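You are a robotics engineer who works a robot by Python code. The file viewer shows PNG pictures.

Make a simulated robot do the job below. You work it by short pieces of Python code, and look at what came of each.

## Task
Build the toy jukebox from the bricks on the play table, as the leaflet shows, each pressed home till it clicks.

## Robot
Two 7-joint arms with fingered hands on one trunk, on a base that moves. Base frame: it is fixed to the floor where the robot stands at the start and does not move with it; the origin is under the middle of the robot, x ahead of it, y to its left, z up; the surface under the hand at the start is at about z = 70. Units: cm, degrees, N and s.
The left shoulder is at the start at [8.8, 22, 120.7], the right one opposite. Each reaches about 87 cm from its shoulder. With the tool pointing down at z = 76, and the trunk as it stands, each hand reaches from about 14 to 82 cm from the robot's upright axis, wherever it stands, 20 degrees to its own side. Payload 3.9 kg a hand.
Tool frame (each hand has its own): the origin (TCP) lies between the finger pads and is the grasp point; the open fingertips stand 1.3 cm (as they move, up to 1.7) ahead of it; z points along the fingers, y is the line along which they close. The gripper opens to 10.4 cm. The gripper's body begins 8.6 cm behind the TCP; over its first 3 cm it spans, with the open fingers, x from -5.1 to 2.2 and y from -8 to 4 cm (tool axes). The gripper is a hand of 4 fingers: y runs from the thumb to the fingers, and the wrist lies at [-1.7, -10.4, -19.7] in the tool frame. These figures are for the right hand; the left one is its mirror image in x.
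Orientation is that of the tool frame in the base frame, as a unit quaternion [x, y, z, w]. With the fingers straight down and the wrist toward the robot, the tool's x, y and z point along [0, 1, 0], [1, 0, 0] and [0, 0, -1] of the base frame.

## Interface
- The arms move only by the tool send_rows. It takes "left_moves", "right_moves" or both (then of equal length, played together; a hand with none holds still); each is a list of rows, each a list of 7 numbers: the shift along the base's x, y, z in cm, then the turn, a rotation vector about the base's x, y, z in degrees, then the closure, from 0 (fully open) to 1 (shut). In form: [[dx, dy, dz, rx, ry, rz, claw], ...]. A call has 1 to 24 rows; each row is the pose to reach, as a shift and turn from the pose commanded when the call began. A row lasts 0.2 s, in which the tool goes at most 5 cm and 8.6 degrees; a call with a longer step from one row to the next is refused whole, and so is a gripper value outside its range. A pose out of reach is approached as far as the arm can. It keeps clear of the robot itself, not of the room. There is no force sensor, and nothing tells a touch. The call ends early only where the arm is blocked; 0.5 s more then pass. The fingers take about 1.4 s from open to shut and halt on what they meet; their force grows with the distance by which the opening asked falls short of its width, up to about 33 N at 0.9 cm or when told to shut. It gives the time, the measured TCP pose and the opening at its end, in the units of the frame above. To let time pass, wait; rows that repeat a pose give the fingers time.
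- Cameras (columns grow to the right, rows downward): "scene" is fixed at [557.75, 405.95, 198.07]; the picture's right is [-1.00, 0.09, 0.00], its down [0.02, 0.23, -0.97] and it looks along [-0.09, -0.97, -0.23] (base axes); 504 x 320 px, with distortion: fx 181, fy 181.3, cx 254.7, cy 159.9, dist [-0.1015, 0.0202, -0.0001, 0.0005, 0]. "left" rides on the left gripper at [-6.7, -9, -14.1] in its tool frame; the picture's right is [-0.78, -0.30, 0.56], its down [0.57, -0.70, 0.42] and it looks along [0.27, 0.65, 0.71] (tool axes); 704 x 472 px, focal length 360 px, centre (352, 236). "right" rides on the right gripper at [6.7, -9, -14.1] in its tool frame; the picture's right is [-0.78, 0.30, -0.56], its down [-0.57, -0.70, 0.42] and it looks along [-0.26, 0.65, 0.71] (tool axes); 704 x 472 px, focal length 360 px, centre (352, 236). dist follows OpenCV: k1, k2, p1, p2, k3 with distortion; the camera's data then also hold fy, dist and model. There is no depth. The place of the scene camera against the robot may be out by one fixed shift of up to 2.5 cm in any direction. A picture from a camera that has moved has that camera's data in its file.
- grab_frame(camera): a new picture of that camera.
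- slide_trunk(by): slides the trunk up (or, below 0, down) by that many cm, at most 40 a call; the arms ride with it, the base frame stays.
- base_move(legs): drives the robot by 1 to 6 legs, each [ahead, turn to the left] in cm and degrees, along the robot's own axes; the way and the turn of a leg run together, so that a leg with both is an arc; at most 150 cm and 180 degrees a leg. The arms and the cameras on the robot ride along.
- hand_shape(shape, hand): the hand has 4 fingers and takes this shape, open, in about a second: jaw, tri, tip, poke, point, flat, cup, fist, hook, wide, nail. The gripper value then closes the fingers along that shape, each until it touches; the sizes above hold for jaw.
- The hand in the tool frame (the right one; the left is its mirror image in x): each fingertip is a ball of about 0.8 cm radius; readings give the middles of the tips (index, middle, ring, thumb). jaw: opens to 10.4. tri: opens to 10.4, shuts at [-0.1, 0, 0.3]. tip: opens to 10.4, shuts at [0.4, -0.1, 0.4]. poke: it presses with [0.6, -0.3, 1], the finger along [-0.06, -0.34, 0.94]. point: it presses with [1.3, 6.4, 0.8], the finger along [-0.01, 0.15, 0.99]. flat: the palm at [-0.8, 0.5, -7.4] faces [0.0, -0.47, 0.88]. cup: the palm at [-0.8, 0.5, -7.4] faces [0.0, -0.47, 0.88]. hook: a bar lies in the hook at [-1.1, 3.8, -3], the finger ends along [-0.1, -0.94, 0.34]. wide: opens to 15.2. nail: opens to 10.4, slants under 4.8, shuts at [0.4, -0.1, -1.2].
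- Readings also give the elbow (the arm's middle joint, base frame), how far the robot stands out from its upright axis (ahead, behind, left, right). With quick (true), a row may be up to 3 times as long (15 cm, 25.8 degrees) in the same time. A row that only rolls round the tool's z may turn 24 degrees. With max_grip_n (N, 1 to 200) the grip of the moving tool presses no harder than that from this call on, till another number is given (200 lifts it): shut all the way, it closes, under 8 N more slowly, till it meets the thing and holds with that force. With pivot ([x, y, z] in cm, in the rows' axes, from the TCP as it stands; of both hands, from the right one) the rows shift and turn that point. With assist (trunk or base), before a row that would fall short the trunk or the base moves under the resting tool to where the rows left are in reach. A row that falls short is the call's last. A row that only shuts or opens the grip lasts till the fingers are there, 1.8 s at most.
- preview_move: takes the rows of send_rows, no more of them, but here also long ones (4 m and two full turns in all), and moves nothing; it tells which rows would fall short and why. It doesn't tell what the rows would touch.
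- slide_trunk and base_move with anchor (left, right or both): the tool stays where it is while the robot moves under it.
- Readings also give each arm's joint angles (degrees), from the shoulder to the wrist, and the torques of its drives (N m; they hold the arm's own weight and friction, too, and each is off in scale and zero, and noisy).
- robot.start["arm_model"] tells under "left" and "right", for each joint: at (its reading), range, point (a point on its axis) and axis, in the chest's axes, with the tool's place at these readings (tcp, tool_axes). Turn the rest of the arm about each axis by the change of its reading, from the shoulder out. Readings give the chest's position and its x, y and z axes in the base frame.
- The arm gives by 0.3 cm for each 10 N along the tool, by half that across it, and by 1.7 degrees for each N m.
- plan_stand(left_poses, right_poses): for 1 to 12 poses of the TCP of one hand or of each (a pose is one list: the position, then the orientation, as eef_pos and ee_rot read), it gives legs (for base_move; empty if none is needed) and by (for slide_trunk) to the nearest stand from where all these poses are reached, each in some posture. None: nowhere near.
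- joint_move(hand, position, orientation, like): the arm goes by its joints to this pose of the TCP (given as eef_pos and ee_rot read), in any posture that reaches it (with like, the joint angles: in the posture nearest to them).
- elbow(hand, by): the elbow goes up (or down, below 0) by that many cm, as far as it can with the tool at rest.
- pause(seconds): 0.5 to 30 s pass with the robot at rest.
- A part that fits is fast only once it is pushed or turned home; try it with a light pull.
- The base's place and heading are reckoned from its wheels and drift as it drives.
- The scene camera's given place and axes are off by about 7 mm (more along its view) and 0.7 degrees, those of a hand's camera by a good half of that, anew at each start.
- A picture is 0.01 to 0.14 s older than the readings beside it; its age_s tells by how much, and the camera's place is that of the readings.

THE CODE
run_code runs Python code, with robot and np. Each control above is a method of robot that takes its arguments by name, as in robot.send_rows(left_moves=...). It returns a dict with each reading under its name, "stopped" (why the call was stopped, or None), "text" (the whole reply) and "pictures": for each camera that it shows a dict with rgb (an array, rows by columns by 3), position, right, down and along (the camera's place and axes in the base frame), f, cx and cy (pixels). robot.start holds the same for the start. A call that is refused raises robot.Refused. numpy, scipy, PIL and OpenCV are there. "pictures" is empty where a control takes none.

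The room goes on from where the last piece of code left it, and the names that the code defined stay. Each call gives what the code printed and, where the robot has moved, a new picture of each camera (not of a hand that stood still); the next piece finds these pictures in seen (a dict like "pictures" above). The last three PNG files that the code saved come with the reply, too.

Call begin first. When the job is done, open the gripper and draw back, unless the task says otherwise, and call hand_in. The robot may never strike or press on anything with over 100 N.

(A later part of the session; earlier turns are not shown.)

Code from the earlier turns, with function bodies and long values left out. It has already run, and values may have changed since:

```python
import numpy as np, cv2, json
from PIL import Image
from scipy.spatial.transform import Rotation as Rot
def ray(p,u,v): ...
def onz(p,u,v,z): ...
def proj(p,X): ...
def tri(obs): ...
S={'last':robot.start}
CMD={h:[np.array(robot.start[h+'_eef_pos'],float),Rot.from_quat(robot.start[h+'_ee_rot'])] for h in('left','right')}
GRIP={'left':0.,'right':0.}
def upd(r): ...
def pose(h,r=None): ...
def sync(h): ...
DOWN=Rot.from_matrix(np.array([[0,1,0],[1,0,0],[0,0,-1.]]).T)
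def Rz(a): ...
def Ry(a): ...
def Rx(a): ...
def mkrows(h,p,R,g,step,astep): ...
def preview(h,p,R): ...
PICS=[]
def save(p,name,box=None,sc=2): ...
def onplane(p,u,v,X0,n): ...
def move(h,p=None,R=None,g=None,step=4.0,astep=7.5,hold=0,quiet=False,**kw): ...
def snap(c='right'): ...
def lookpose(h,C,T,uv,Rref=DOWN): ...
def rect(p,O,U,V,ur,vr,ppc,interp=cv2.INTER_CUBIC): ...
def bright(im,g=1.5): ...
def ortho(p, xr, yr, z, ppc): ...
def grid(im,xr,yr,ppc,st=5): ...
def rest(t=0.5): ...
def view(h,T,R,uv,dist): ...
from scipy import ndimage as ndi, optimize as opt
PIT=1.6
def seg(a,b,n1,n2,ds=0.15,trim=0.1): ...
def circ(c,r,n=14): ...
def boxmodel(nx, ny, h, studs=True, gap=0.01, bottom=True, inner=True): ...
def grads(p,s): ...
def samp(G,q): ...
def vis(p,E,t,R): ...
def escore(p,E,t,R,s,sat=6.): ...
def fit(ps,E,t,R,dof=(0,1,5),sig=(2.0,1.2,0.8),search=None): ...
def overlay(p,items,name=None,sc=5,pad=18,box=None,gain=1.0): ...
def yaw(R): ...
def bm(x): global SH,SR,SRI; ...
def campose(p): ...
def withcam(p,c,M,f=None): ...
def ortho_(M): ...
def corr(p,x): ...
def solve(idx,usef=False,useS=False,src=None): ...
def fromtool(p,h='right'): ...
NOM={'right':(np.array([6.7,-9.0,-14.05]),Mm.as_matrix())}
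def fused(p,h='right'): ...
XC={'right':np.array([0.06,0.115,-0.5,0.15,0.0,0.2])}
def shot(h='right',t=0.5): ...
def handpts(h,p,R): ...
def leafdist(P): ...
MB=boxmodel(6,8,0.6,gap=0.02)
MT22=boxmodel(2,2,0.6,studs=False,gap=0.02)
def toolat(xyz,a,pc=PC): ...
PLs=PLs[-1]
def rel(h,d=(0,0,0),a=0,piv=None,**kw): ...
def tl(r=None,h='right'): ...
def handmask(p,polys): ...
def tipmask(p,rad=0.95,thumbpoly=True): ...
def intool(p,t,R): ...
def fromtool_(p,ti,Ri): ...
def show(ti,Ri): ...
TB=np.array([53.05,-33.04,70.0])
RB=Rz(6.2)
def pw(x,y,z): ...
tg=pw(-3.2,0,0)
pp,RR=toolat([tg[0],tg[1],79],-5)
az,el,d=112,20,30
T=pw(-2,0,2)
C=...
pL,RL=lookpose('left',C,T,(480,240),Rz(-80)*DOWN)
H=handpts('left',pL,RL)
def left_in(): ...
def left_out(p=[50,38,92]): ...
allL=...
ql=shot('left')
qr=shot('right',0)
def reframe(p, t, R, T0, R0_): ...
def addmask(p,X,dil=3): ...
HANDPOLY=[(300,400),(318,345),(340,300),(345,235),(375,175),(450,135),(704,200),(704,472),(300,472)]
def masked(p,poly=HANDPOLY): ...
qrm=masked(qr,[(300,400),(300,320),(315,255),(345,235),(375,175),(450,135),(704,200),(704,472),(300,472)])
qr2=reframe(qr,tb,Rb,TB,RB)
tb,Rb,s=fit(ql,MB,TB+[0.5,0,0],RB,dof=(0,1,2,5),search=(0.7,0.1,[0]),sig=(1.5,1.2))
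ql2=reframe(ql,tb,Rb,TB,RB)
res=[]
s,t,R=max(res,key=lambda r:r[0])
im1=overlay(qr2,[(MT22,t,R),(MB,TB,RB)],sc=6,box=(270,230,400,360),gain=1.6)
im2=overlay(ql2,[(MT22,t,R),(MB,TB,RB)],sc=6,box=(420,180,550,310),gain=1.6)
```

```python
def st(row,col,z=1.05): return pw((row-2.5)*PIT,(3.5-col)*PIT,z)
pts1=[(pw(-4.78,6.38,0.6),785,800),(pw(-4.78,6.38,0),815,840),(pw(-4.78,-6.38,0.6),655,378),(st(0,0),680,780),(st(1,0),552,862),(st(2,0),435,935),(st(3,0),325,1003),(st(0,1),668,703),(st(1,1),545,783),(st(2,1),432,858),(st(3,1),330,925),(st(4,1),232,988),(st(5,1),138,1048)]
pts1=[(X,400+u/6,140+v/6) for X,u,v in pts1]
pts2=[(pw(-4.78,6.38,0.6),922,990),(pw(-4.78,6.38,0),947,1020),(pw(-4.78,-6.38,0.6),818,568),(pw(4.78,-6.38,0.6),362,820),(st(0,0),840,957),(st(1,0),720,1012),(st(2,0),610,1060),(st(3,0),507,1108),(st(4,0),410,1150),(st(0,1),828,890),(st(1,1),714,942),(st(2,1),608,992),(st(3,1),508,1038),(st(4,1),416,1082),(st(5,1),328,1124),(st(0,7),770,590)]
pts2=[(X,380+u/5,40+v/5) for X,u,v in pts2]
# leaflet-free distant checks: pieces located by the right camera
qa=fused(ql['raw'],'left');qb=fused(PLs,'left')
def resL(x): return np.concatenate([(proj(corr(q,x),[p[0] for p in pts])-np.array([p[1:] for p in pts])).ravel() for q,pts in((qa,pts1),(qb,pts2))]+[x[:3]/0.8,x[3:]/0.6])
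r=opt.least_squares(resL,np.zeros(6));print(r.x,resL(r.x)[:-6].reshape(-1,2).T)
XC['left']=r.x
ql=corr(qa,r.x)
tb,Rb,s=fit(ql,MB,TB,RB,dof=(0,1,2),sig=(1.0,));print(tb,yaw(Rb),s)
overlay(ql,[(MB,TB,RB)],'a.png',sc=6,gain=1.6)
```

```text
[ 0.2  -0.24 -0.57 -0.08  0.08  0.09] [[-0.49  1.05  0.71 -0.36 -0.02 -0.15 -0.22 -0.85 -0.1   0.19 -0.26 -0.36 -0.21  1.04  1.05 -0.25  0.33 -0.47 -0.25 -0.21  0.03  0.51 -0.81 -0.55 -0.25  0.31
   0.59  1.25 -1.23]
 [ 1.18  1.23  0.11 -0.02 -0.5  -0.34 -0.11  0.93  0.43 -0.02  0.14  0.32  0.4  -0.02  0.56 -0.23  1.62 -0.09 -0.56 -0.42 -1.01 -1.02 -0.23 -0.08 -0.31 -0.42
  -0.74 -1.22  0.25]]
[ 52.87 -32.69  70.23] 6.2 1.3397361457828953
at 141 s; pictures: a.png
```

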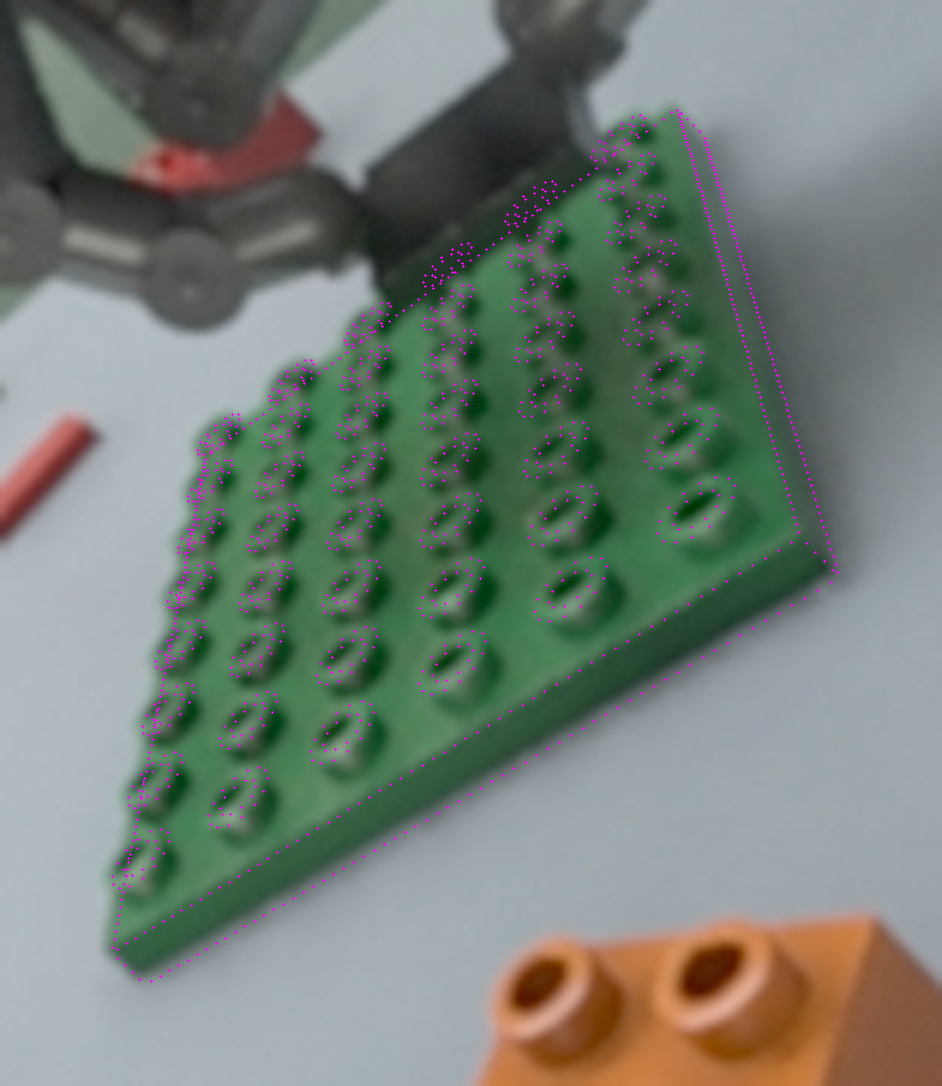

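```python
def pnp(obs,t,R,prior=None):
    def res(x):
        Rr=Rot.from_rotvec(x[3:],degrees=True)*R
        e=[proj(p,Rr.apply(X)+t+x[:3])-np.array(uv) for p,X,uv in obs]
        return np.r_[np.concatenate(e),x/prior if prior is not None else []]
    r=opt.least_squares(res,np.zeros(6));print('res',r.fun[:2*len(obs)].reshape(-1,2).T)
    return t+r.x[:3],Rot.from_rotvec(r.x[3:],degrees=True)*R
a=1.58
L=lambda u,v:(400+u/6,140+v/6);Rr_=lambda u,v:(270+u/6,230+v/6)
obs=[(ql,(a,a,0.6),L(365,545)),(ql,(a,a,0),L(378,578)),(ql,(-a,a,0),L(585,442)),(ql,(a,-a,0.6),L(345,440)),(qr2,(a,a,0.6),Rr_(318,170)),(qr2,(a,-a,0.6),Rr_(640,298)),(qr2,(-a,a,0.6),Rr_(222,508))]
t,R=pnp(obs,t,R);print(show(*intool(qr2,t,R)),RB.inv().apply(t-TB),(R*RB.inv()).as_rotvec(degrees=True))
t,R,s=fit([qr2,ql],MT22,t,R,dof=range(6),sig=(0.8,));print(show(*intool(qr2,t,R)),RB.inv().apply(t-TB),(R*RB.inv()).as_rotvec(degrees=True))
im1=overlay(qr2,[(MT22,t,R)],sc=7,box=(290,240,390,340),gain=2)
im2=overlay(ql,[(MT22,t,R)],sc=7,box=(425,170,525,270),gain=2)
Image.fromarray(np.hstack([im1,im2])).save('a.png')
```

```text
res [[-2.69  0.61  1.15  0.07 -0.37  0.72  0.03]
 [ 1.64  1.21 -1.48 -0.13 -1.4   1.01  1.05]]
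pos [ 0.71 -0.36 -0.17] rot(hand axes fwd,left,up) [-6.34 -0.39  8.78] [-3.52 -0.1   3.44] [-6.12 -0.27 -2.3 ]
pos [ 0.7  -0.34 -0.12] rot(hand axes fwd,left,up) [-7.08  1.02  7.68] [-3.5  -0.12  3.39] [-6.87  1.13 -3.4 ]
at 141 s; pictures: a.png
```

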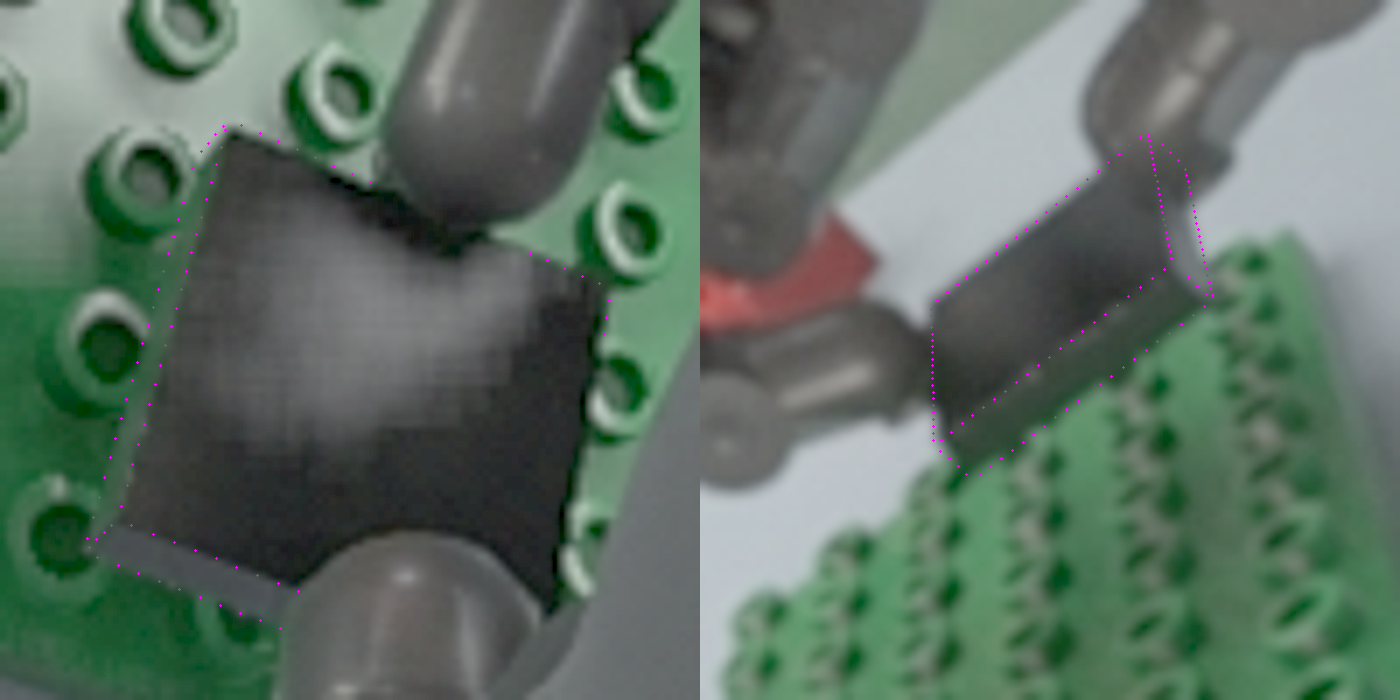

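```python
for g_ in(0.02,0.04,0.06,0.08):
    E=boxmodel(2,2,0.58,studs=False,gap=g_)
    t_,R_,s=fit([qr2,ql],E,t,R,dof=range(6),sig=(1.0,0.8));print(g_,s,RB.inv().apply(t_-TB),(R_*RB.inv()).as_rotvec(degrees=True))
```

```text
0.02 1.4534337438242602 [-3.5  -0.12  3.4 ] [-6.93  1.07 -3.29]
0.04 1.4631170713982904 [-3.5  -0.13  3.41] [-7.29  0.2  -3.62]
0.06 1.4730828126237876 [-3.51 -0.1   3.43] [-7.53 -0.83 -3.44]
0.08 1.455948626636446 [-3.5  -0.08  3.44] [-7.88 -1.78 -3.38]
at 141 s; pictures: none, as the robot has not moved
```

```python
AM=robot.start['arm_model']
def fk(h,r):
    m=AM[h];q=np.array(r[h+'_joint angles'])-m['at'];A=Rot.identity();b=np.zeros(3);P=[];Ax=[]
    for i in range(7):
        p=A.apply(m['point'][i])+b;a=A.apply(m['axis'][i]);P.append(p);Ax.append(a)
        B=Rot.from_rotvec(a*q[i],degrees=True);b=B.apply(b-p)+p;A=B*A
    C=np.array(r['chest axes']).T;c=np.array(r['chest position'])
    return np.array(P)@C.T+c,np.array(Ax)@C.T,C@(A.apply(m['tcp'])+b)+c
print(fk('right',S['last'])[2],S['last']['right_eef_pos'])
TQ0={}
def tq(h='right',n=1):
    v=[S['last'][h+'_joint torques']]
    for i in range(n-1): v.append(rest(0.5)[h+'_joint torques'])
    return np.mean(v,0)
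def zero(h='right',n=3): TQ0[h]=tq(h,n)
def force(h='right',n=1,at=None):
    d=tq(h,n)-TQ0[h];P,Ax,tcp=fk(h,S['last']);X=tcp if at is None else at
    J=np.cross(Ax,(X-P)/100);w=1/np.array([.5,.5,.4,.3,.06,.06,.05])
    F=np.linalg.lstsq(np.vstack([-J*w[:,None],np.diag([1/8,1/8,1/100])]),np.r_[d*w,0,0,0],rcond=None)[0]
    return F
def carry(p,t,R,Tt,Rt,h='right',**kw):
    tt,Rtool=p['ftool'];A=Rt*R.inv();new=np.array(Tt)+A.apply(tt-t)
    return move(h,CMD[h][0]+new-tt,A*CMD[h][1],**kw)
MT22=boxmodel(2,2,0.58,studs=False,gap=0.05)
t,R,s=fit([qr2,ql],MT22,t,R,dof=range(6),sig=(1.0,0.8))
HELD=intool(qr2,t,R)
carry(qr2,t,R,pw(-3.2,0,1.5),RB,step=1,astep=4)
def locR(qr,E=None,poly=[(300,400),(298,320),(312,250),(340,235),(372,175),(450,135),(704,200),(704,472),(300,472)],search=None):
    qm=masked(qr,poly);tb,Rb,s=fit(qm,MB if E is None else E,TB,RB,dof=(0,1,2,5),search=search or (0.4,0.1,[0]),sig=(1.2,0.8))
    print('plate seen',tb-TB,round(yaw(Rb*RB.inv()),2),round(s,2));return reframe(qr,tb,Rb,TB,RB)
def rep(t,R): return 'in plate: %s rot %s'%(RB.inv().apply(t-TB),(RB.inv()*R).as_rotvec(degrees=True))
qr=shot();tipmask(qr);qr2=locR(qr);ql=shot('left',0)
t,R=fromtool_(qr2,*HELD);print('pred',rep(t,R))
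t,R,s=fit([qr2,ql],MT22,t,R,dof=range(6),sig=(1.0,0.8));print(rep(t,R),s)
im1=overlay(qr2,[(MT22,t,R),(MB,TB,RB)],sc=6,box=(275,230,395,350),gain=2)
im2=overlay(ql,[(MT22,t,R),(MB,TB,RB)],sc=6,box=(430,180,550,300),gain=2)
Image.fromarray(np.hstack([im1,im2])).save('a.png')
```

```text
[ 49.83 -34.1   73.19] [49.9, -34.31, 73.28]
right at [ 50.24 -34.08  71.13] err [ 0.03 -0.4  -0.36] rot err [-0.03  0.21  0.15] open 2.37 t 142.1
plate seen [0.   0.07 0.02] -0.22 1.91
pred in plate: [-3.15 -0.06  1.5 ] rot [-0.04  0.02  0.13]
in plate: [-3.22 -0.05  1.64] rot [-6.84 -0.41 -1.07] 1.101337117023652
at 143 s; pictures: scene, right, a.png
```

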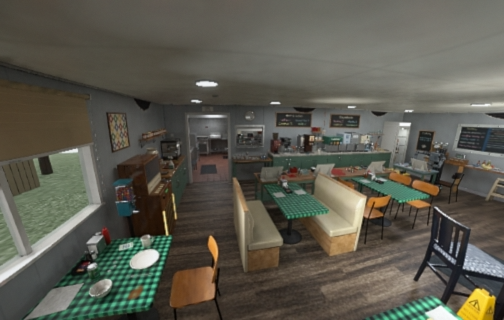

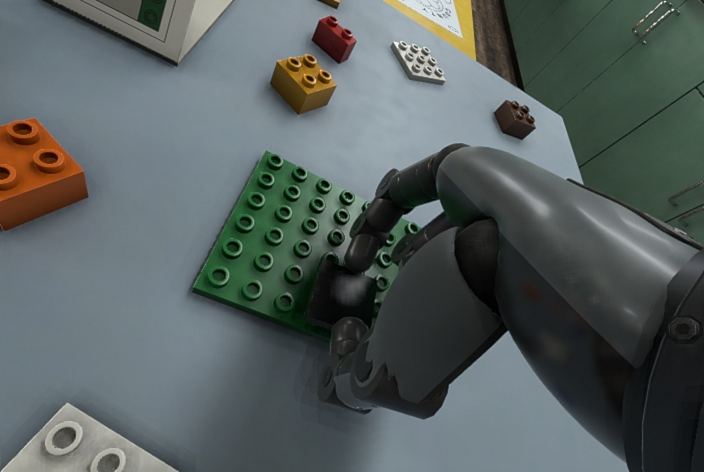

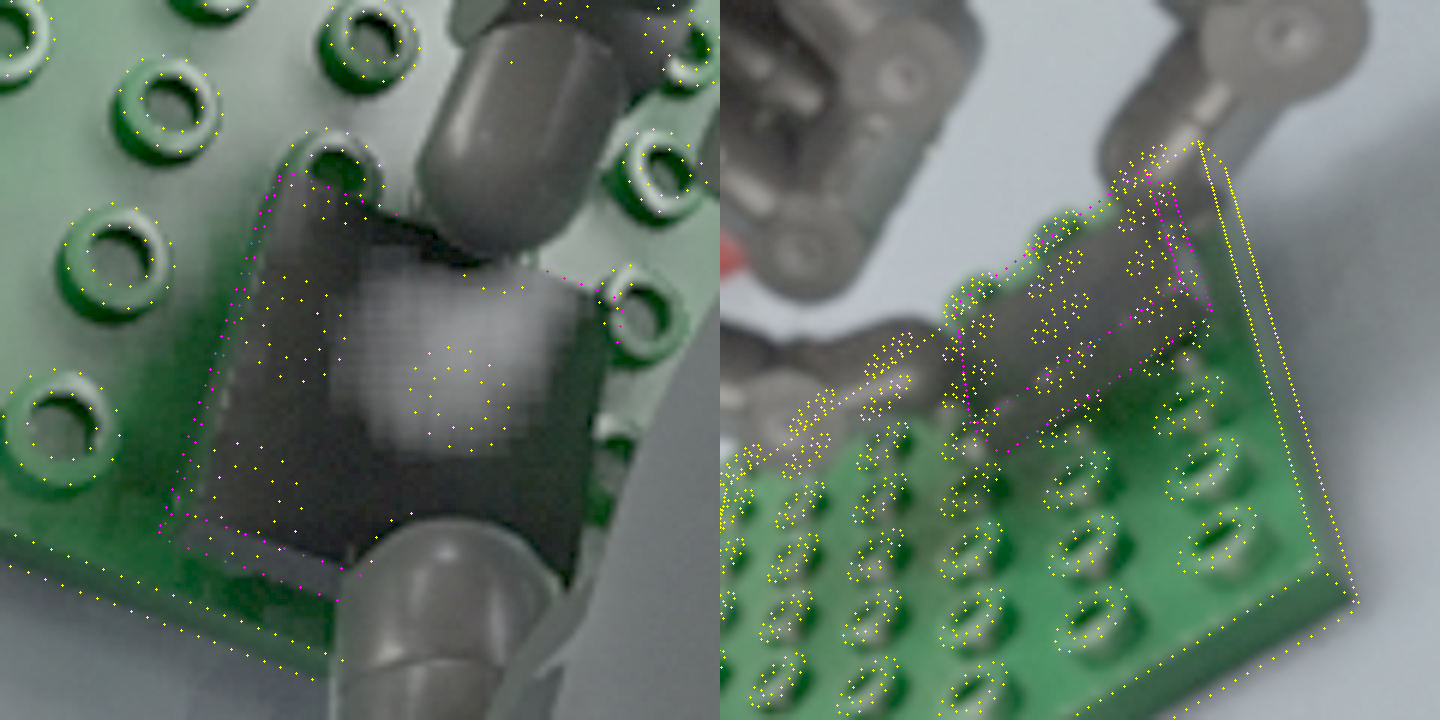

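```python
t,R=fromtool_(qr2,*HELD)
carry(qr2,t,R,pw(-3.2,0,1.3),RB,quiet=True)
zero()
def step(dz,n=1,held=True,d=(0,0,0)):
    rel('right',np.array([0,0,dz])+d,quiet=True,hold=1);F=force();q=shot(t=0)
    tt,Rt=q['ftool'];s='F %s tool %s op %.2f'%(F,RB.inv().apply(tt-TB),S['last']['right_opening'])
    if held: s+=' piece %s'%RB.inv().apply(fromtool_(q,*HELD)[0]-TB)
    print('cmd z %.2f'%CMD['right'][0][2],s);return F,q
seq=[]
for k in range(5):
    F,q=step(-0.15);seq.append((q,shot('left',0)))
    if F[2]>4: break
def strip(seq,name='a.png',br=(290,230,400,350),bl=(440,190,550,290),sc=3,gain=1.8):
    rows=[np.hstack([np.array(Image.fromarray(s[i]['rgb']).crop(b).resize((int((b[2]-b[0])*sc),int((b[3]-b[1])*sc)),Image.BICUBIC)) for s in seq]) for i,b in enumerate((br,bl)) if i<len(seq[0])]
    Image.fromarray((255*(np.vstack(rows)/255.)**(1/gain)).astype(np.uint8)).save(name)
strip(seq)
```

```text
cmd z 71.14 F [ 1.21 -0.11 -0.06] tool [-2.95 -0.53  0.93] op 2.37 piece [-3.19  0.19  1.17]
cmd z 70.99 F [ 2.37 -0.24 -0.19] tool [-2.96 -0.41  0.97] op 2.41 piece [-3.21  0.31  1.21]
cmd z 70.84 F [-1.54 -0.81  5.91] tool [-3.02 -0.55  0.85] op 2.44 piece [-3.26  0.17  1.09]
at 146 s; pictures: scene, right, a.png
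```

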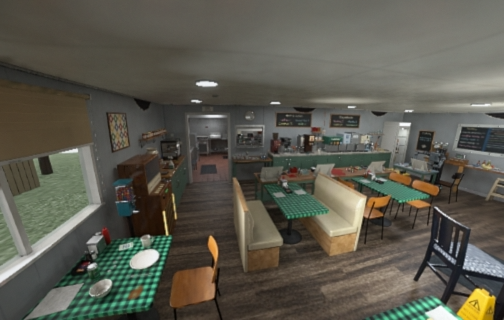

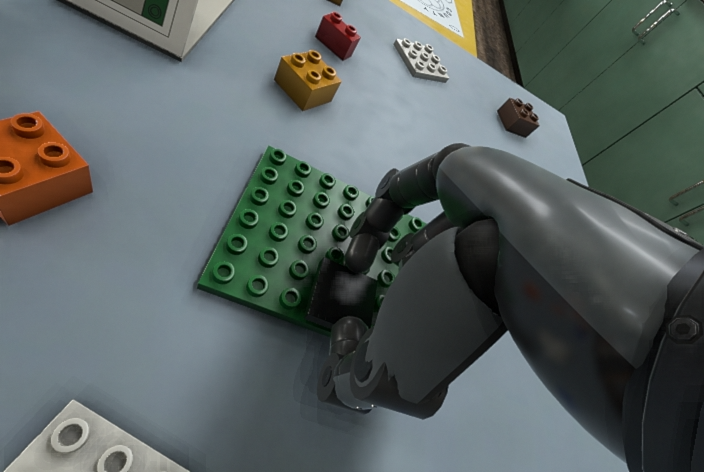

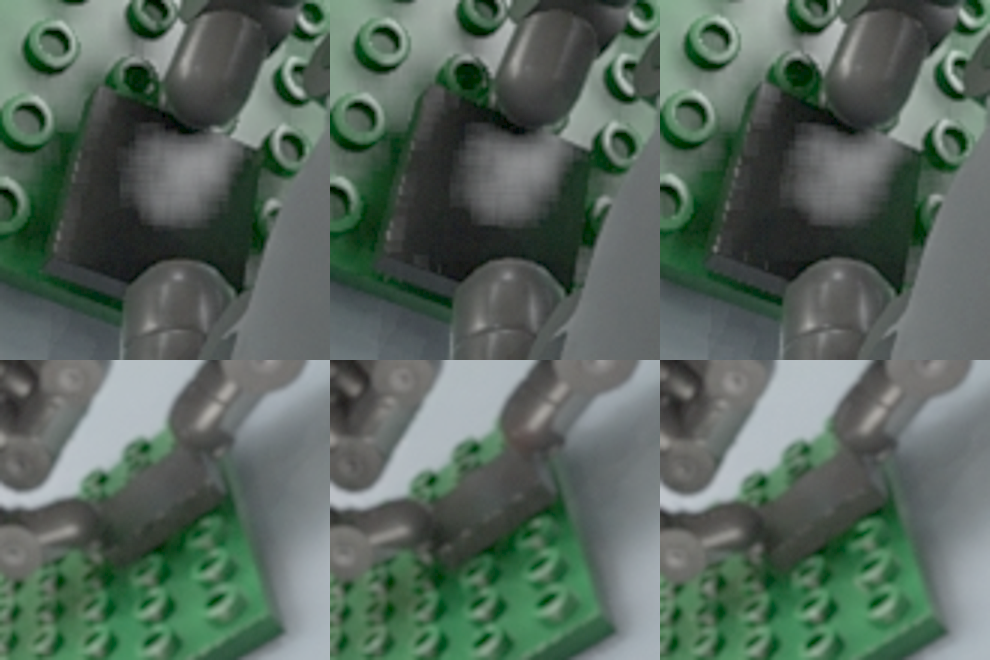

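```python
for q,_ in seq:
    q2=locR(q);print(rep(*fromtool_(q2,*HELD)))
t,R=fromtool_(q2,*HELD)
ql=seq[-1][1]
im1=overlay(q2,[(MT22,t,R),(MT22,pw(-3.2,0,1.05),RB)],sc=7,box=(285,240,385,340),gain=2.2)
im2=overlay(ql,[(MT22,t,R),(MT22,pw(-3.2,0,1.05),RB)],sc=7,box=(440,195,540,295),gain=2.2)
Image.fromarray(np.hstack([im1,im2])).save('a.png')
```

```text
plate seen [ 0.05  0.12 -0.04] -0.18 1.95
in plate: [-3.26  0.06  1.21] rot [-0.06  0.01  0.09]
plate seen [0.05 0.26 0.05] 0.14 1.94
in plate: [-3.29  0.07  1.17] rot [-0.12 -0.02 -0.26]
plate seen [ 0.02  0.14 -0.  ] 0.47 1.98
in plate: [-3.29  0.06  1.09] rot [-0.1  -0.08 -0.54]
at 146 s; pictures: a.png
```

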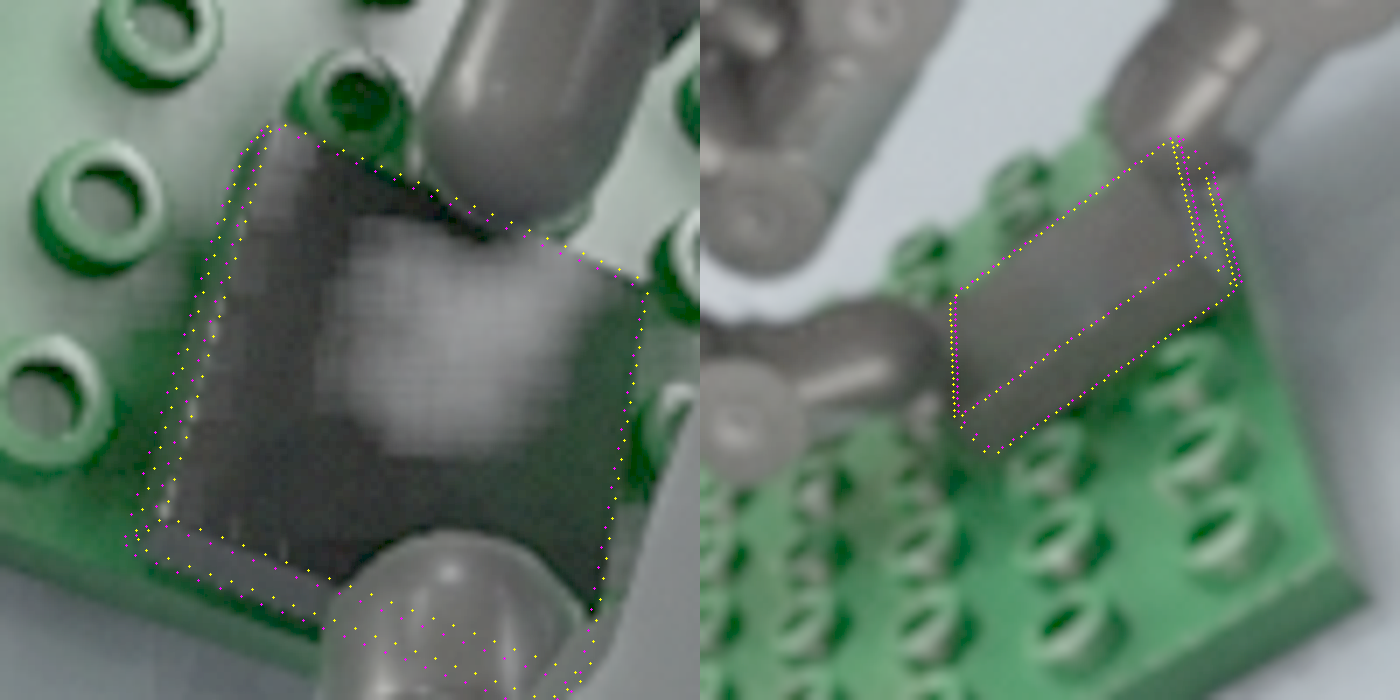

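```python
seq=[]
for k in range(5):
    F,q=step(-0.15);seq.append((q,shot('left',0)))
    print('   ',rep(*fromtool_(locR(q),*HELD)))
    if F[2]>22: break
strip(seq)
```

```text
cmd z 70.69 F [-2.58 -0.79  8.28] tool [-3.02 -0.55  0.82] op 2.45 piece [-3.27  0.18  1.06]
plate seen [ 0.03  0.14 -0.01] 0.46 1.96
    in plate: [-3.31  0.06  1.07] rot [-0.09 -0.1  -0.54]
cmd z 70.54 F [-0.63 -1.03  9.78] tool [-3.03 -0.5   0.73] op 2.59 piece [-3.27  0.22  0.97]
plate seen [ 0.02  0.18 -0.02] 0.36 1.95
    in plate: [-3.31  0.07  0.99] rot [-0.07 -0.17 -0.5 ]
cmd z 70.39 F [-0.48 -1.4   9.53] tool [-3.03 -0.5   0.69] op 2.62 piece [-3.27  0.22  0.93]
plate seen [ 0.03  0.18 -0.02] 0.38 1.94
    in plate: [-3.32  0.07  0.95] rot [-0.07 -0.17 -0.52]
cmd z 70.24 F [ 0.09 -0.58  8.27] tool [-3.11 -0.5   0.54] op 2.64 piece [-3.36  0.22  0.78]
plate seen [-0.08  0.19 -0.04] 0.39 1.96
    in plate: [-3.3   0.05  0.83] rot [-0.1  -0.06 -0.5 ]
cmd z 70.09 F [-5.73 -1.73 15.85] tool [-3.1  -0.51  0.52] op 2.67 piece [-3.35  0.22  0.76]
plate seen [-0.07  0.19 -0.06] 0.39 1.97
    in plate: [-3.3   0.04  0.82] rot [-0.15 -0.13 -0.48]
at 148 s; pictures: scene, a.png
```

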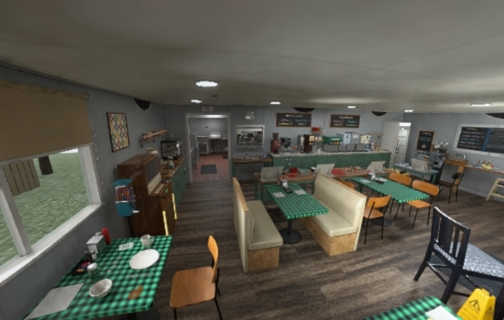

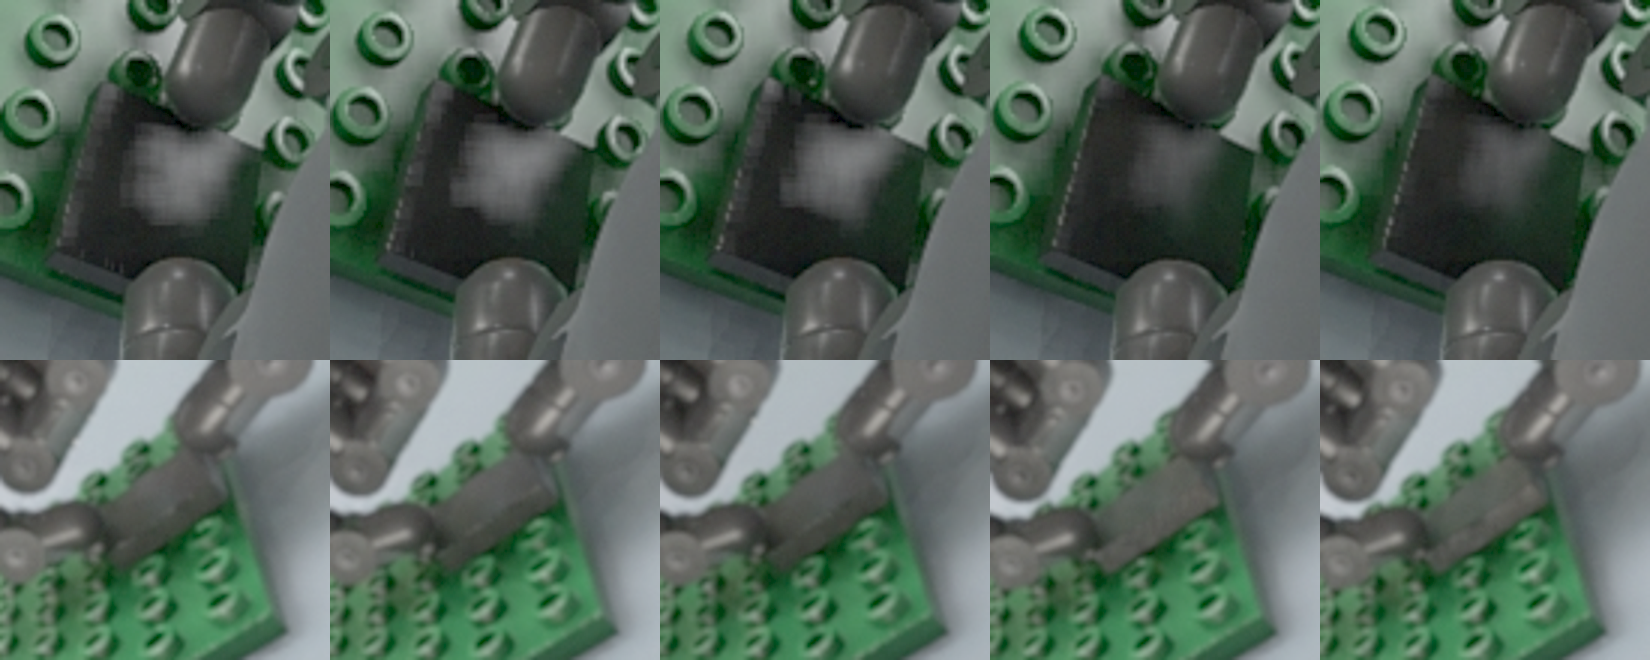

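```python
rel('right',[0,0,0.6],quiet=True,hold=1);print(force())
move('right',g=0.58,quiet=True,hold=3);print(tl())
rel('right',[0,0,3],step=1.5,quiet=True)
rel('right',[0,-3,0],quiet=True)
qr=shot();ql=shot('left',0)
qr2=locR(qr);
for z in(0.6,0.8,1.05):
    t,R,s=fit([qr2,ql],MT22,pw(-3.2,0,z),RB,dof=range(6),sig=(0.8,));print(rep(t,R),s)
im1=overlay(qr2,[(MT22,pw(-3.2,0,0.6),RB)],sc=7,gain=2.2,box=(210,240,310,340))
im2=overlay(ql,[(MT22,pw(-3.2,0,0.6),RB)],sc=7,box=(440,200,540,300),gain=2.2)
Image.fromarray(np.hstack([im1,im2])).save('a.png')
```

```text
[ 3.4   0.03 -0.33]
z 70.48 cmd 70.69 op 4.40 idx [1.0, 2.76, -1.1] th [-0.03, -3.09, -1.27] tq [8.62, 10.73, 8.16, 1.1, -0.76, 0.33, -0.02]
plate seen [-0.25  0.18 -0.03] 0.65 1.83
in plate: [-3.2  -0.02  0.87] rot [ 2.41 -2.32 -1.13] 1.3445657701496394
in plate: [-3.22 -0.03  0.9 ] rot [ 1.21 -0.74 -0.97] 1.3521177703763243
in plate: [-3.22 -0.03  0.9 ] rot [ 1.2  -0.74 -0.97] 1.3521241235974402
at 153 s; pictures: scene, right, a.png
```

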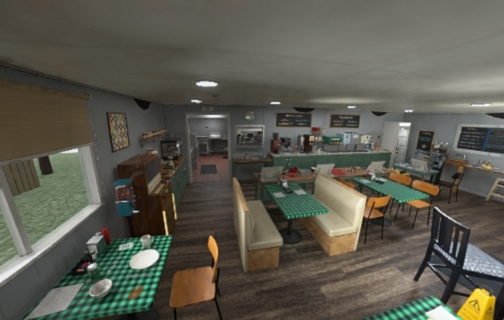

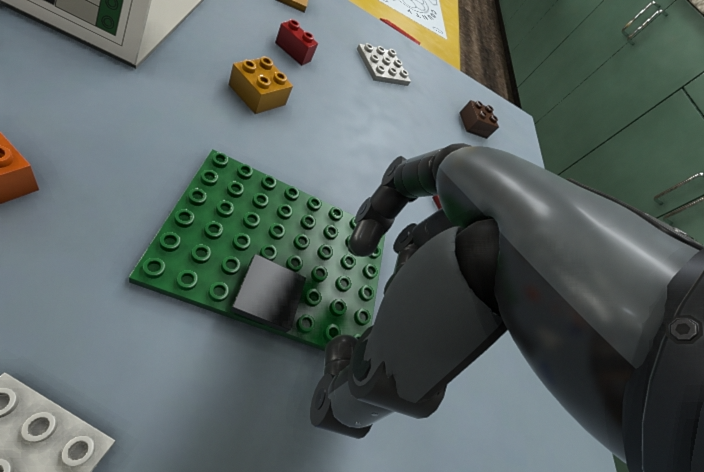

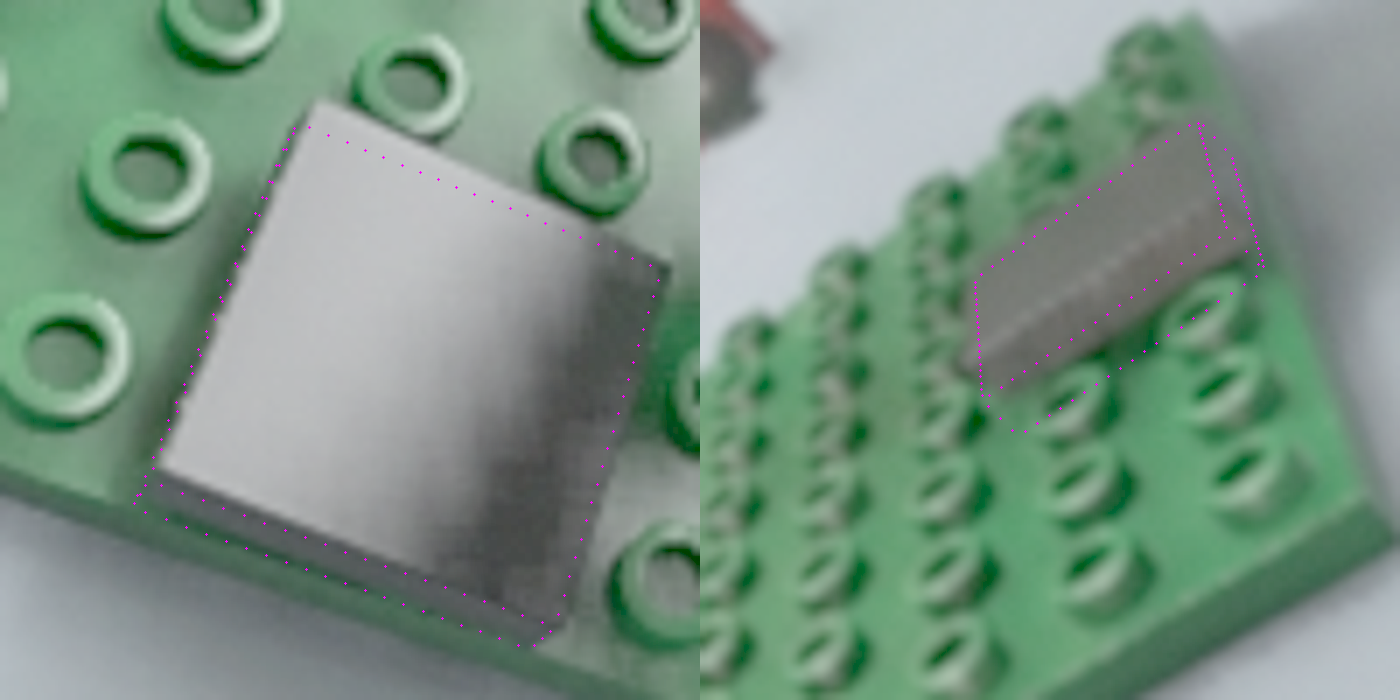

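```python
def newplate(q2):
    global TB,RB
    TB=TB-q2['shift']*[1,1,0]
tb,Rb,s=fit(masked(qr),MB,TB-qr2['shift'],RB,dof=(0,1,5),sig=(1.2,0.8));TB,RB=tb,Rb;print(TB,yaw(RB))
rel('right',[0,0,2],quiet=True)
r=upd(robot.hand_shape(shape='poke',hand='right'));GRIP['right']=0;print(r['right_fingertips'],r['right_opening'])
PK=np.array([0.6,-0.3,1.0])
pp,RR=toolat(pw(-3.2,0,2.5),6,PK)
move('right',pp+[0,0.3,0.3],RR,step=2,max_grip_n=200)
qr=shot();ql=shot('left',0);print(S['last']['right_fingertips'])
q2=locR(qr);tt,Rt=q2['ftool'];print(RB.inv().apply(tt+Rt.apply(q2['tips'][0])-TB))
strip([(qr,ql)],br=(250,200,450,400),bl=(400,110,600,310),sc=3)
```

```text
[ 52.8  -32.86  69.97] 6.881467919166465
[[0.55, -0.73, -0.03], [-1.14, -0.24, -4.41], [-3.06, -0.75, -5.01], [1.84, 0.45, -3.28]] 0.01
right at [ 49.94 -33.91  73.62] err [-0.04 -0.4  -0.15] rot err [0.07 0.25 0.16] open 0.01 t 156.0
[[0.53, -1.43, -0.31], [-0.95, -0.36, -4.58], [-2.99, -0.72, -5.37], [1.81, 0.06, -3.38]]
plate seen [-0.    0.01 -0.  ] -0.22 1.81
[-4.41 -0.29  3.9 ]
at 156 s; pictures: scene, right, a.png
```

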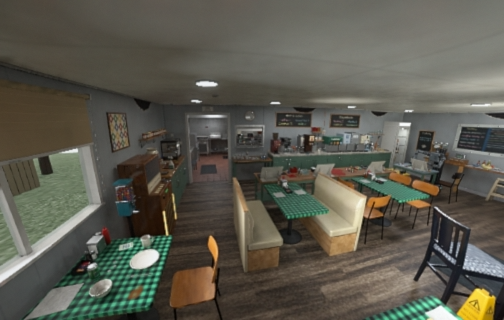

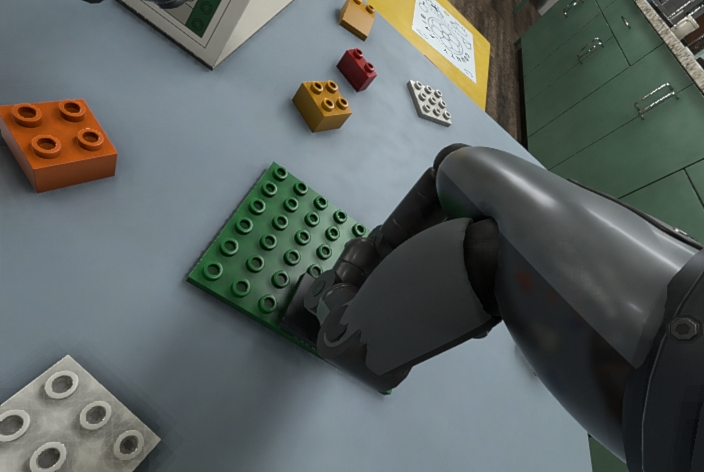

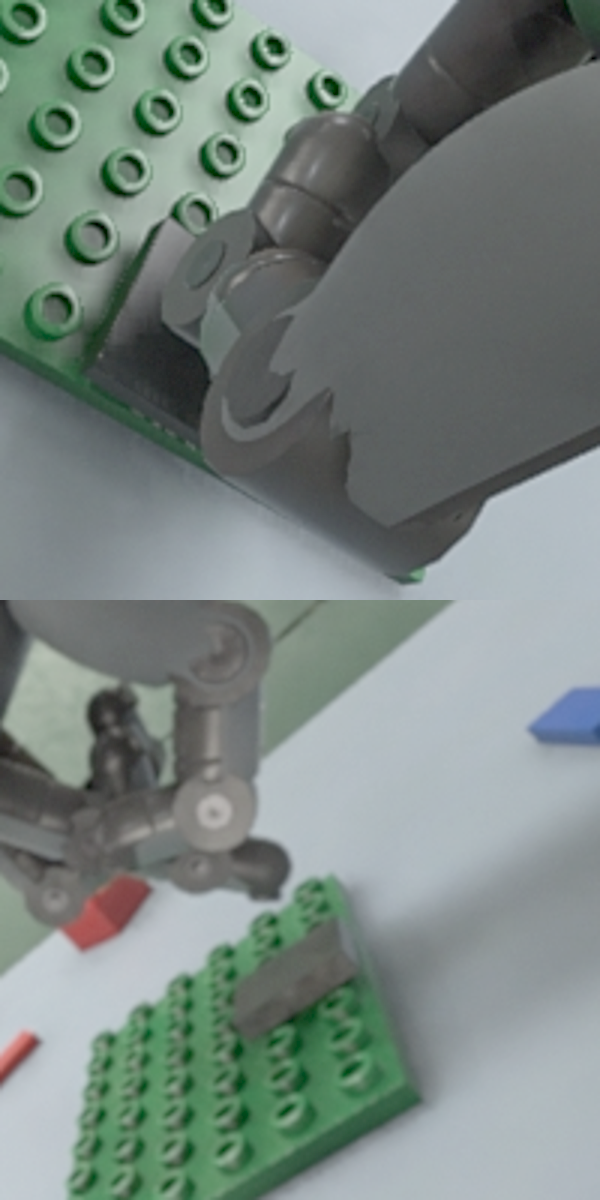

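```python
rel('right',[0,0,2],quiet=True)
for g in(0,0.5,1.0,0):
    r=move('right',g=g,hold=4,quiet=True);print(g,r['right_fingertips'],r['right_opening'])
r=upd(robot.hand_shape(shape='poke',hand='right'));print(r['right_fingertips'],r['right_opening'])
r=rest(1);print(r['right_fingertips'],r['right_opening'])
ql=shot('left');save(ql,'a.png',(380,60,560,260),5)
```

```text
0 [[0.53, -1.43, -0.31], [-0.95, -0.36, -4.58], [-2.99, -0.72, -5.37], [1.81, 0.06, -3.38]] 0.01
0.5 [[0.53, -1.43, -0.31], [-0.95, -0.36, -4.58], [-2.99, -0.72, -5.37], [1.81, 0.06, -3.38]] 0.01
1.0 [[0.53, -1.43, -0.31], [-0.95, -0.36, -4.58], [-2.99, -0.72, -5.37], [1.81, 0.06, -3.38]] 0.01
0 [[0.53, -1.43, -0.31], [-0.95, -0.36, -4.58], [-2.99, -0.72, -5.37], [1.81, 0.06, -3.38]] 0.01
[[0.53, -1.43, -0.31], [-0.95, -0.36, -4.58], [-2.99, -0.72, -5.37], [1.81, 0.06, -3.38]] 0.01
[[0.53, -1.43, -0.31], [-0.95, -0.36, -4.58], [-2.99, -0.72, -5.37], [1.81, 0.06, -3.38]] 0.01
at 174 s; pictures: scene, right, a.png
```

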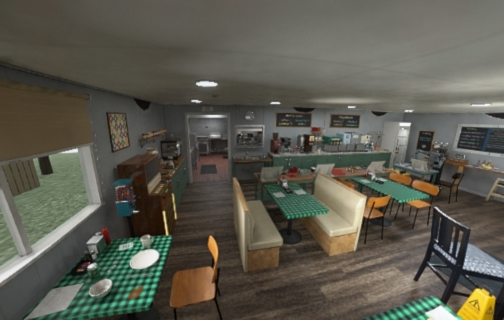

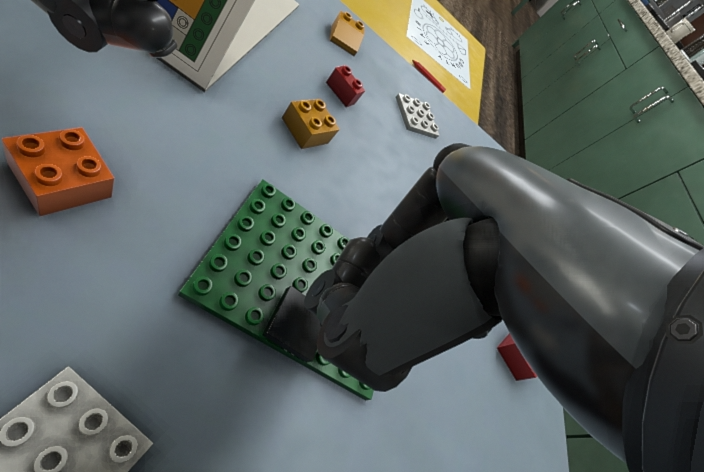

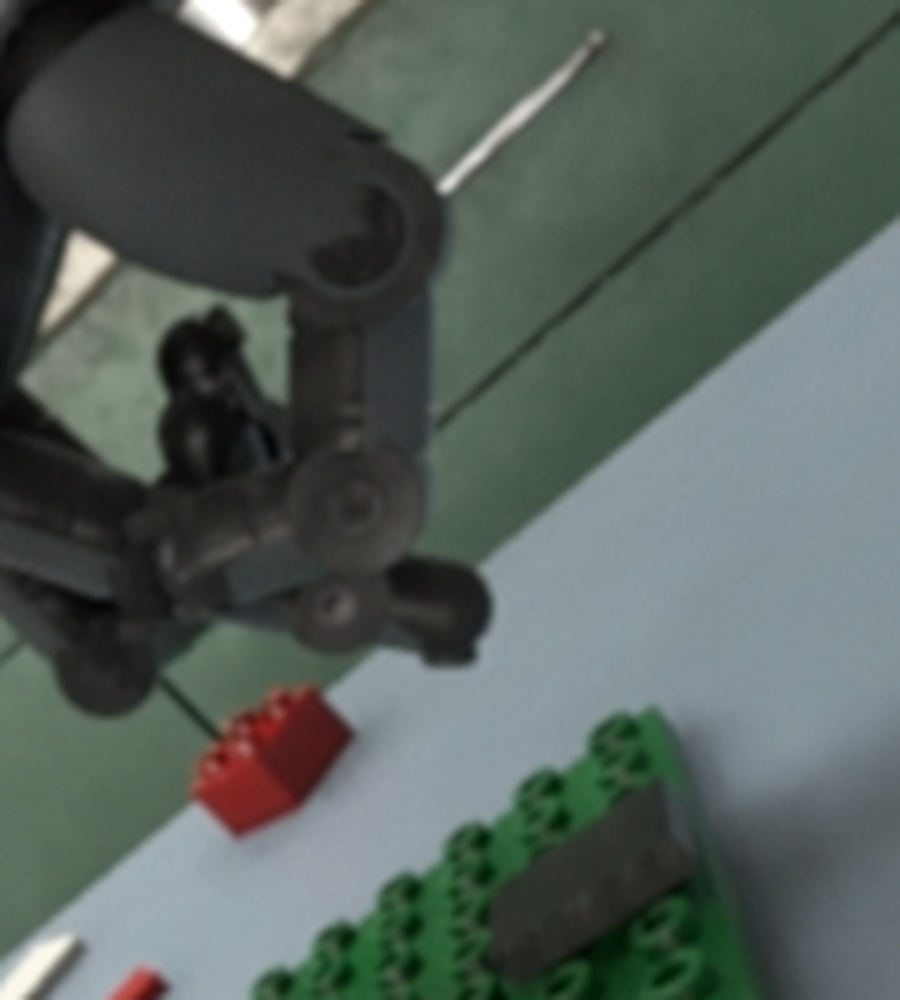

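```python
def tipw(q2,i=0):
    tt,Rt=q2['ftool'];return tt+Rt.apply(q2['tips'][i])
def pl(X): return RB.inv().apply(X-TB)
RP=Rz(6)*Ry(-12)*DOWN
tip=np.array(S['last']['right_fingertips'][0])
move('right',pw(-3.2,0,3.4)-RP.apply(tip)+[0,0.3,0.15],RP,step=2)
q2=locR(shot());print(pl(tipw(q2)))
rel('right',pw(-3.2,0,2.6)-tipw(q2),quiet=True)
q2=locR(shot());print(pl(tipw(q2)))
zero()
seq=[]
for k in range(8):
    F,q=step(-0.2,held=False);seq.append((q,shot('left',0)))
    print('   tip',pl(tipw(q)),q['tips'][0])
    if F[2]>25: break
strip(seq[-5:])
```

```text
right at [ 51.21 -33.77  73.19] err [ 0.08 -0.45 -0.33] rot err [0.16 0.14 0.13] open 0.01 t 174.8
plate seen [ 0.05  0.03 -0.06] -0.01 1.87
[-3.2  -0.21  3.3 ]
plate seen [ 0.01 -0.07  0.06] -0.1 1.95
[-3.16  0.03  2.65]
cmd z 72.61 F [-0.63  0.06 -0.14] tool [-1.75 -0.43  2.49] op 0.01
   tip [-3.21  0.12  2.5 ] [0.53, -1.43, -0.31]
cmd z 72.41 F [-0.53 -0.67  3.67] tool [-1.79 -0.44  2.53] op 0.01
   tip [-2.97  0.2   2.38] [0.63, -1.19, -0.09]
cmd z 72.21 F [-0.32 -0.06  4.4 ] tool [-1.77 -0.4   2.46] op 0.01
   tip [-2.42  0.18  2.31] [0.57, -0.67, 0.01]
cmd z 72.01 F [-0.1   0.24  3.66] tool [-1.75 -0.41  1.99] op 0.01
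   tip [-0.18  0.34  1.66] [0.77, 1.46, 0.64]
cmd z 71.81 F [0.87 0.44 3.32] tool [-1.65 -0.35  1.74] op 0.01
   tip [-1.68  0.35  1.49] [0.7, -0.09, 0.24]
cmd z 71.61 F [ 1.   -1.16  5.99] tool [-1.91 -0.38  1.83] op 0.01
   tip [-1.94  0.32  1.57] [0.7, -0.09, 0.24]
cmd z 71.41 F [ 0.61 -2.18  9.18] tool [-1.86 -0.28  1.82] op 0.01
   tip [-1.93  0.4   1.5 ] [0.68, -0.15, 0.3]
cmd z 71.21 F [ 0.89 -2.94 13.05] tool [-1.75 -0.29  1.77] op 0.01
   tip [-2.07  0.4   1.48] [0.69, -0.38, 0.21]
at 184 s; pictures: scene, right, a.png
```

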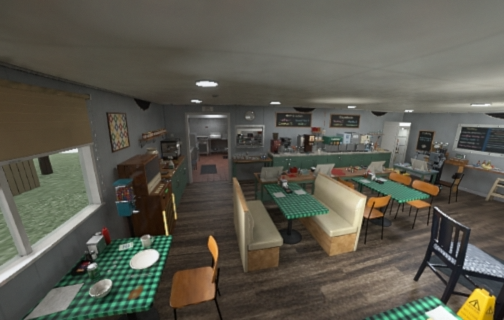

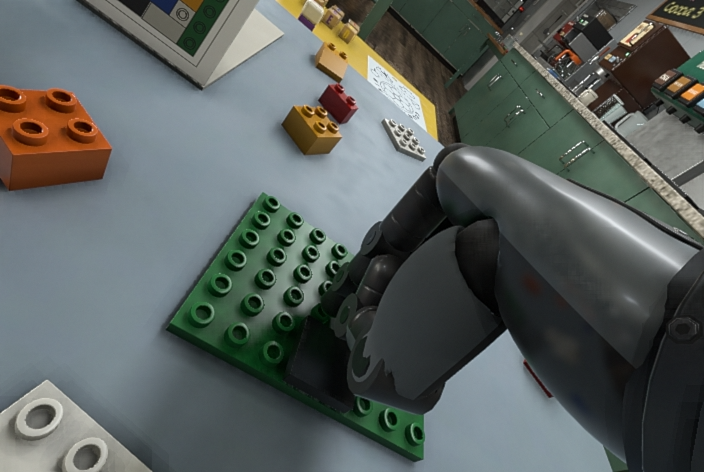

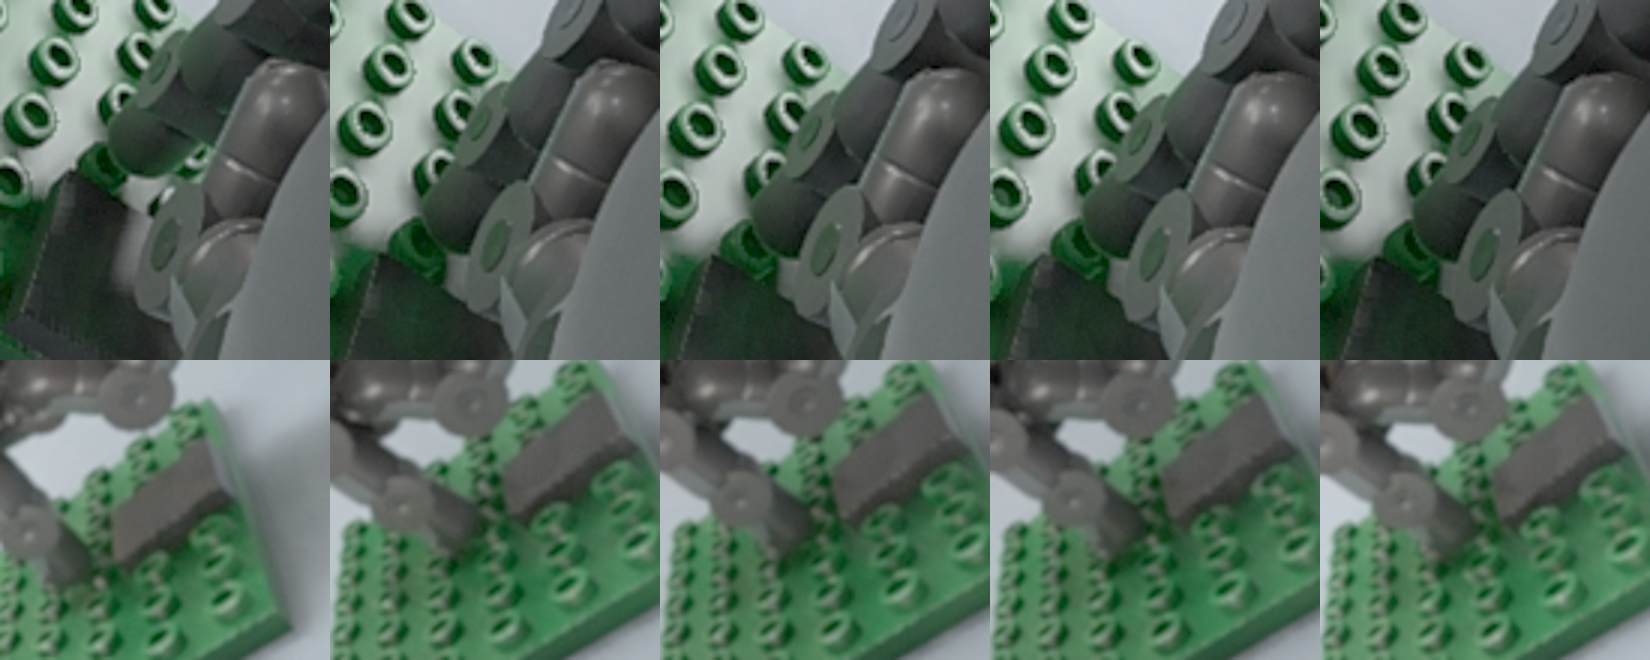

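```python
rel('right',[0,0,3],step=1,quiet=True)
qr=shot();ql=shot('left',0);print(qr['tips'])
POKEPOLY=[(280,400),(285,320),(312,280),(340,235),(372,175),(450,135),(704,200),(704,472),(300,472)]
qm=masked(qr,POKEPOLY)
tb,Rb,s=fit(qm,MB,TB+[-1.8,0,0],RB,dof=(0,1,5),search=(0.8,0.1,[-3,-1.5,0,1.5,3]),sig=(1.2,0.8));print(tb,yaw(Rb),s)
im1=overlay(qr,[(MB,tb,Rb),(MT22,tb+Rb.apply([-3.2,0,0.6]),Rb)],sc=3,gain=2.2,box=(140,190,440,470))
im2=overlay(ql,[(MB,tb,Rb),(MT22,tb+Rb.apply([-3.2,0,0.6]),Rb)],sc=4,box=(420,140,600,350),gain=2.2)
Image.fromarray(np.hstack([im1,im2])).save('a.png')
```

```text
[[0.7, -0.08, 0.31], [-0.95, -0.36, -4.58], [-2.99, -0.72, -5.37], [0.68, -0.28, -4.06]]
[ 51.25 -32.99  69.97] 6.340573483002994 1.809824187997287
at 185 s; pictures: scene, right, a.png
```

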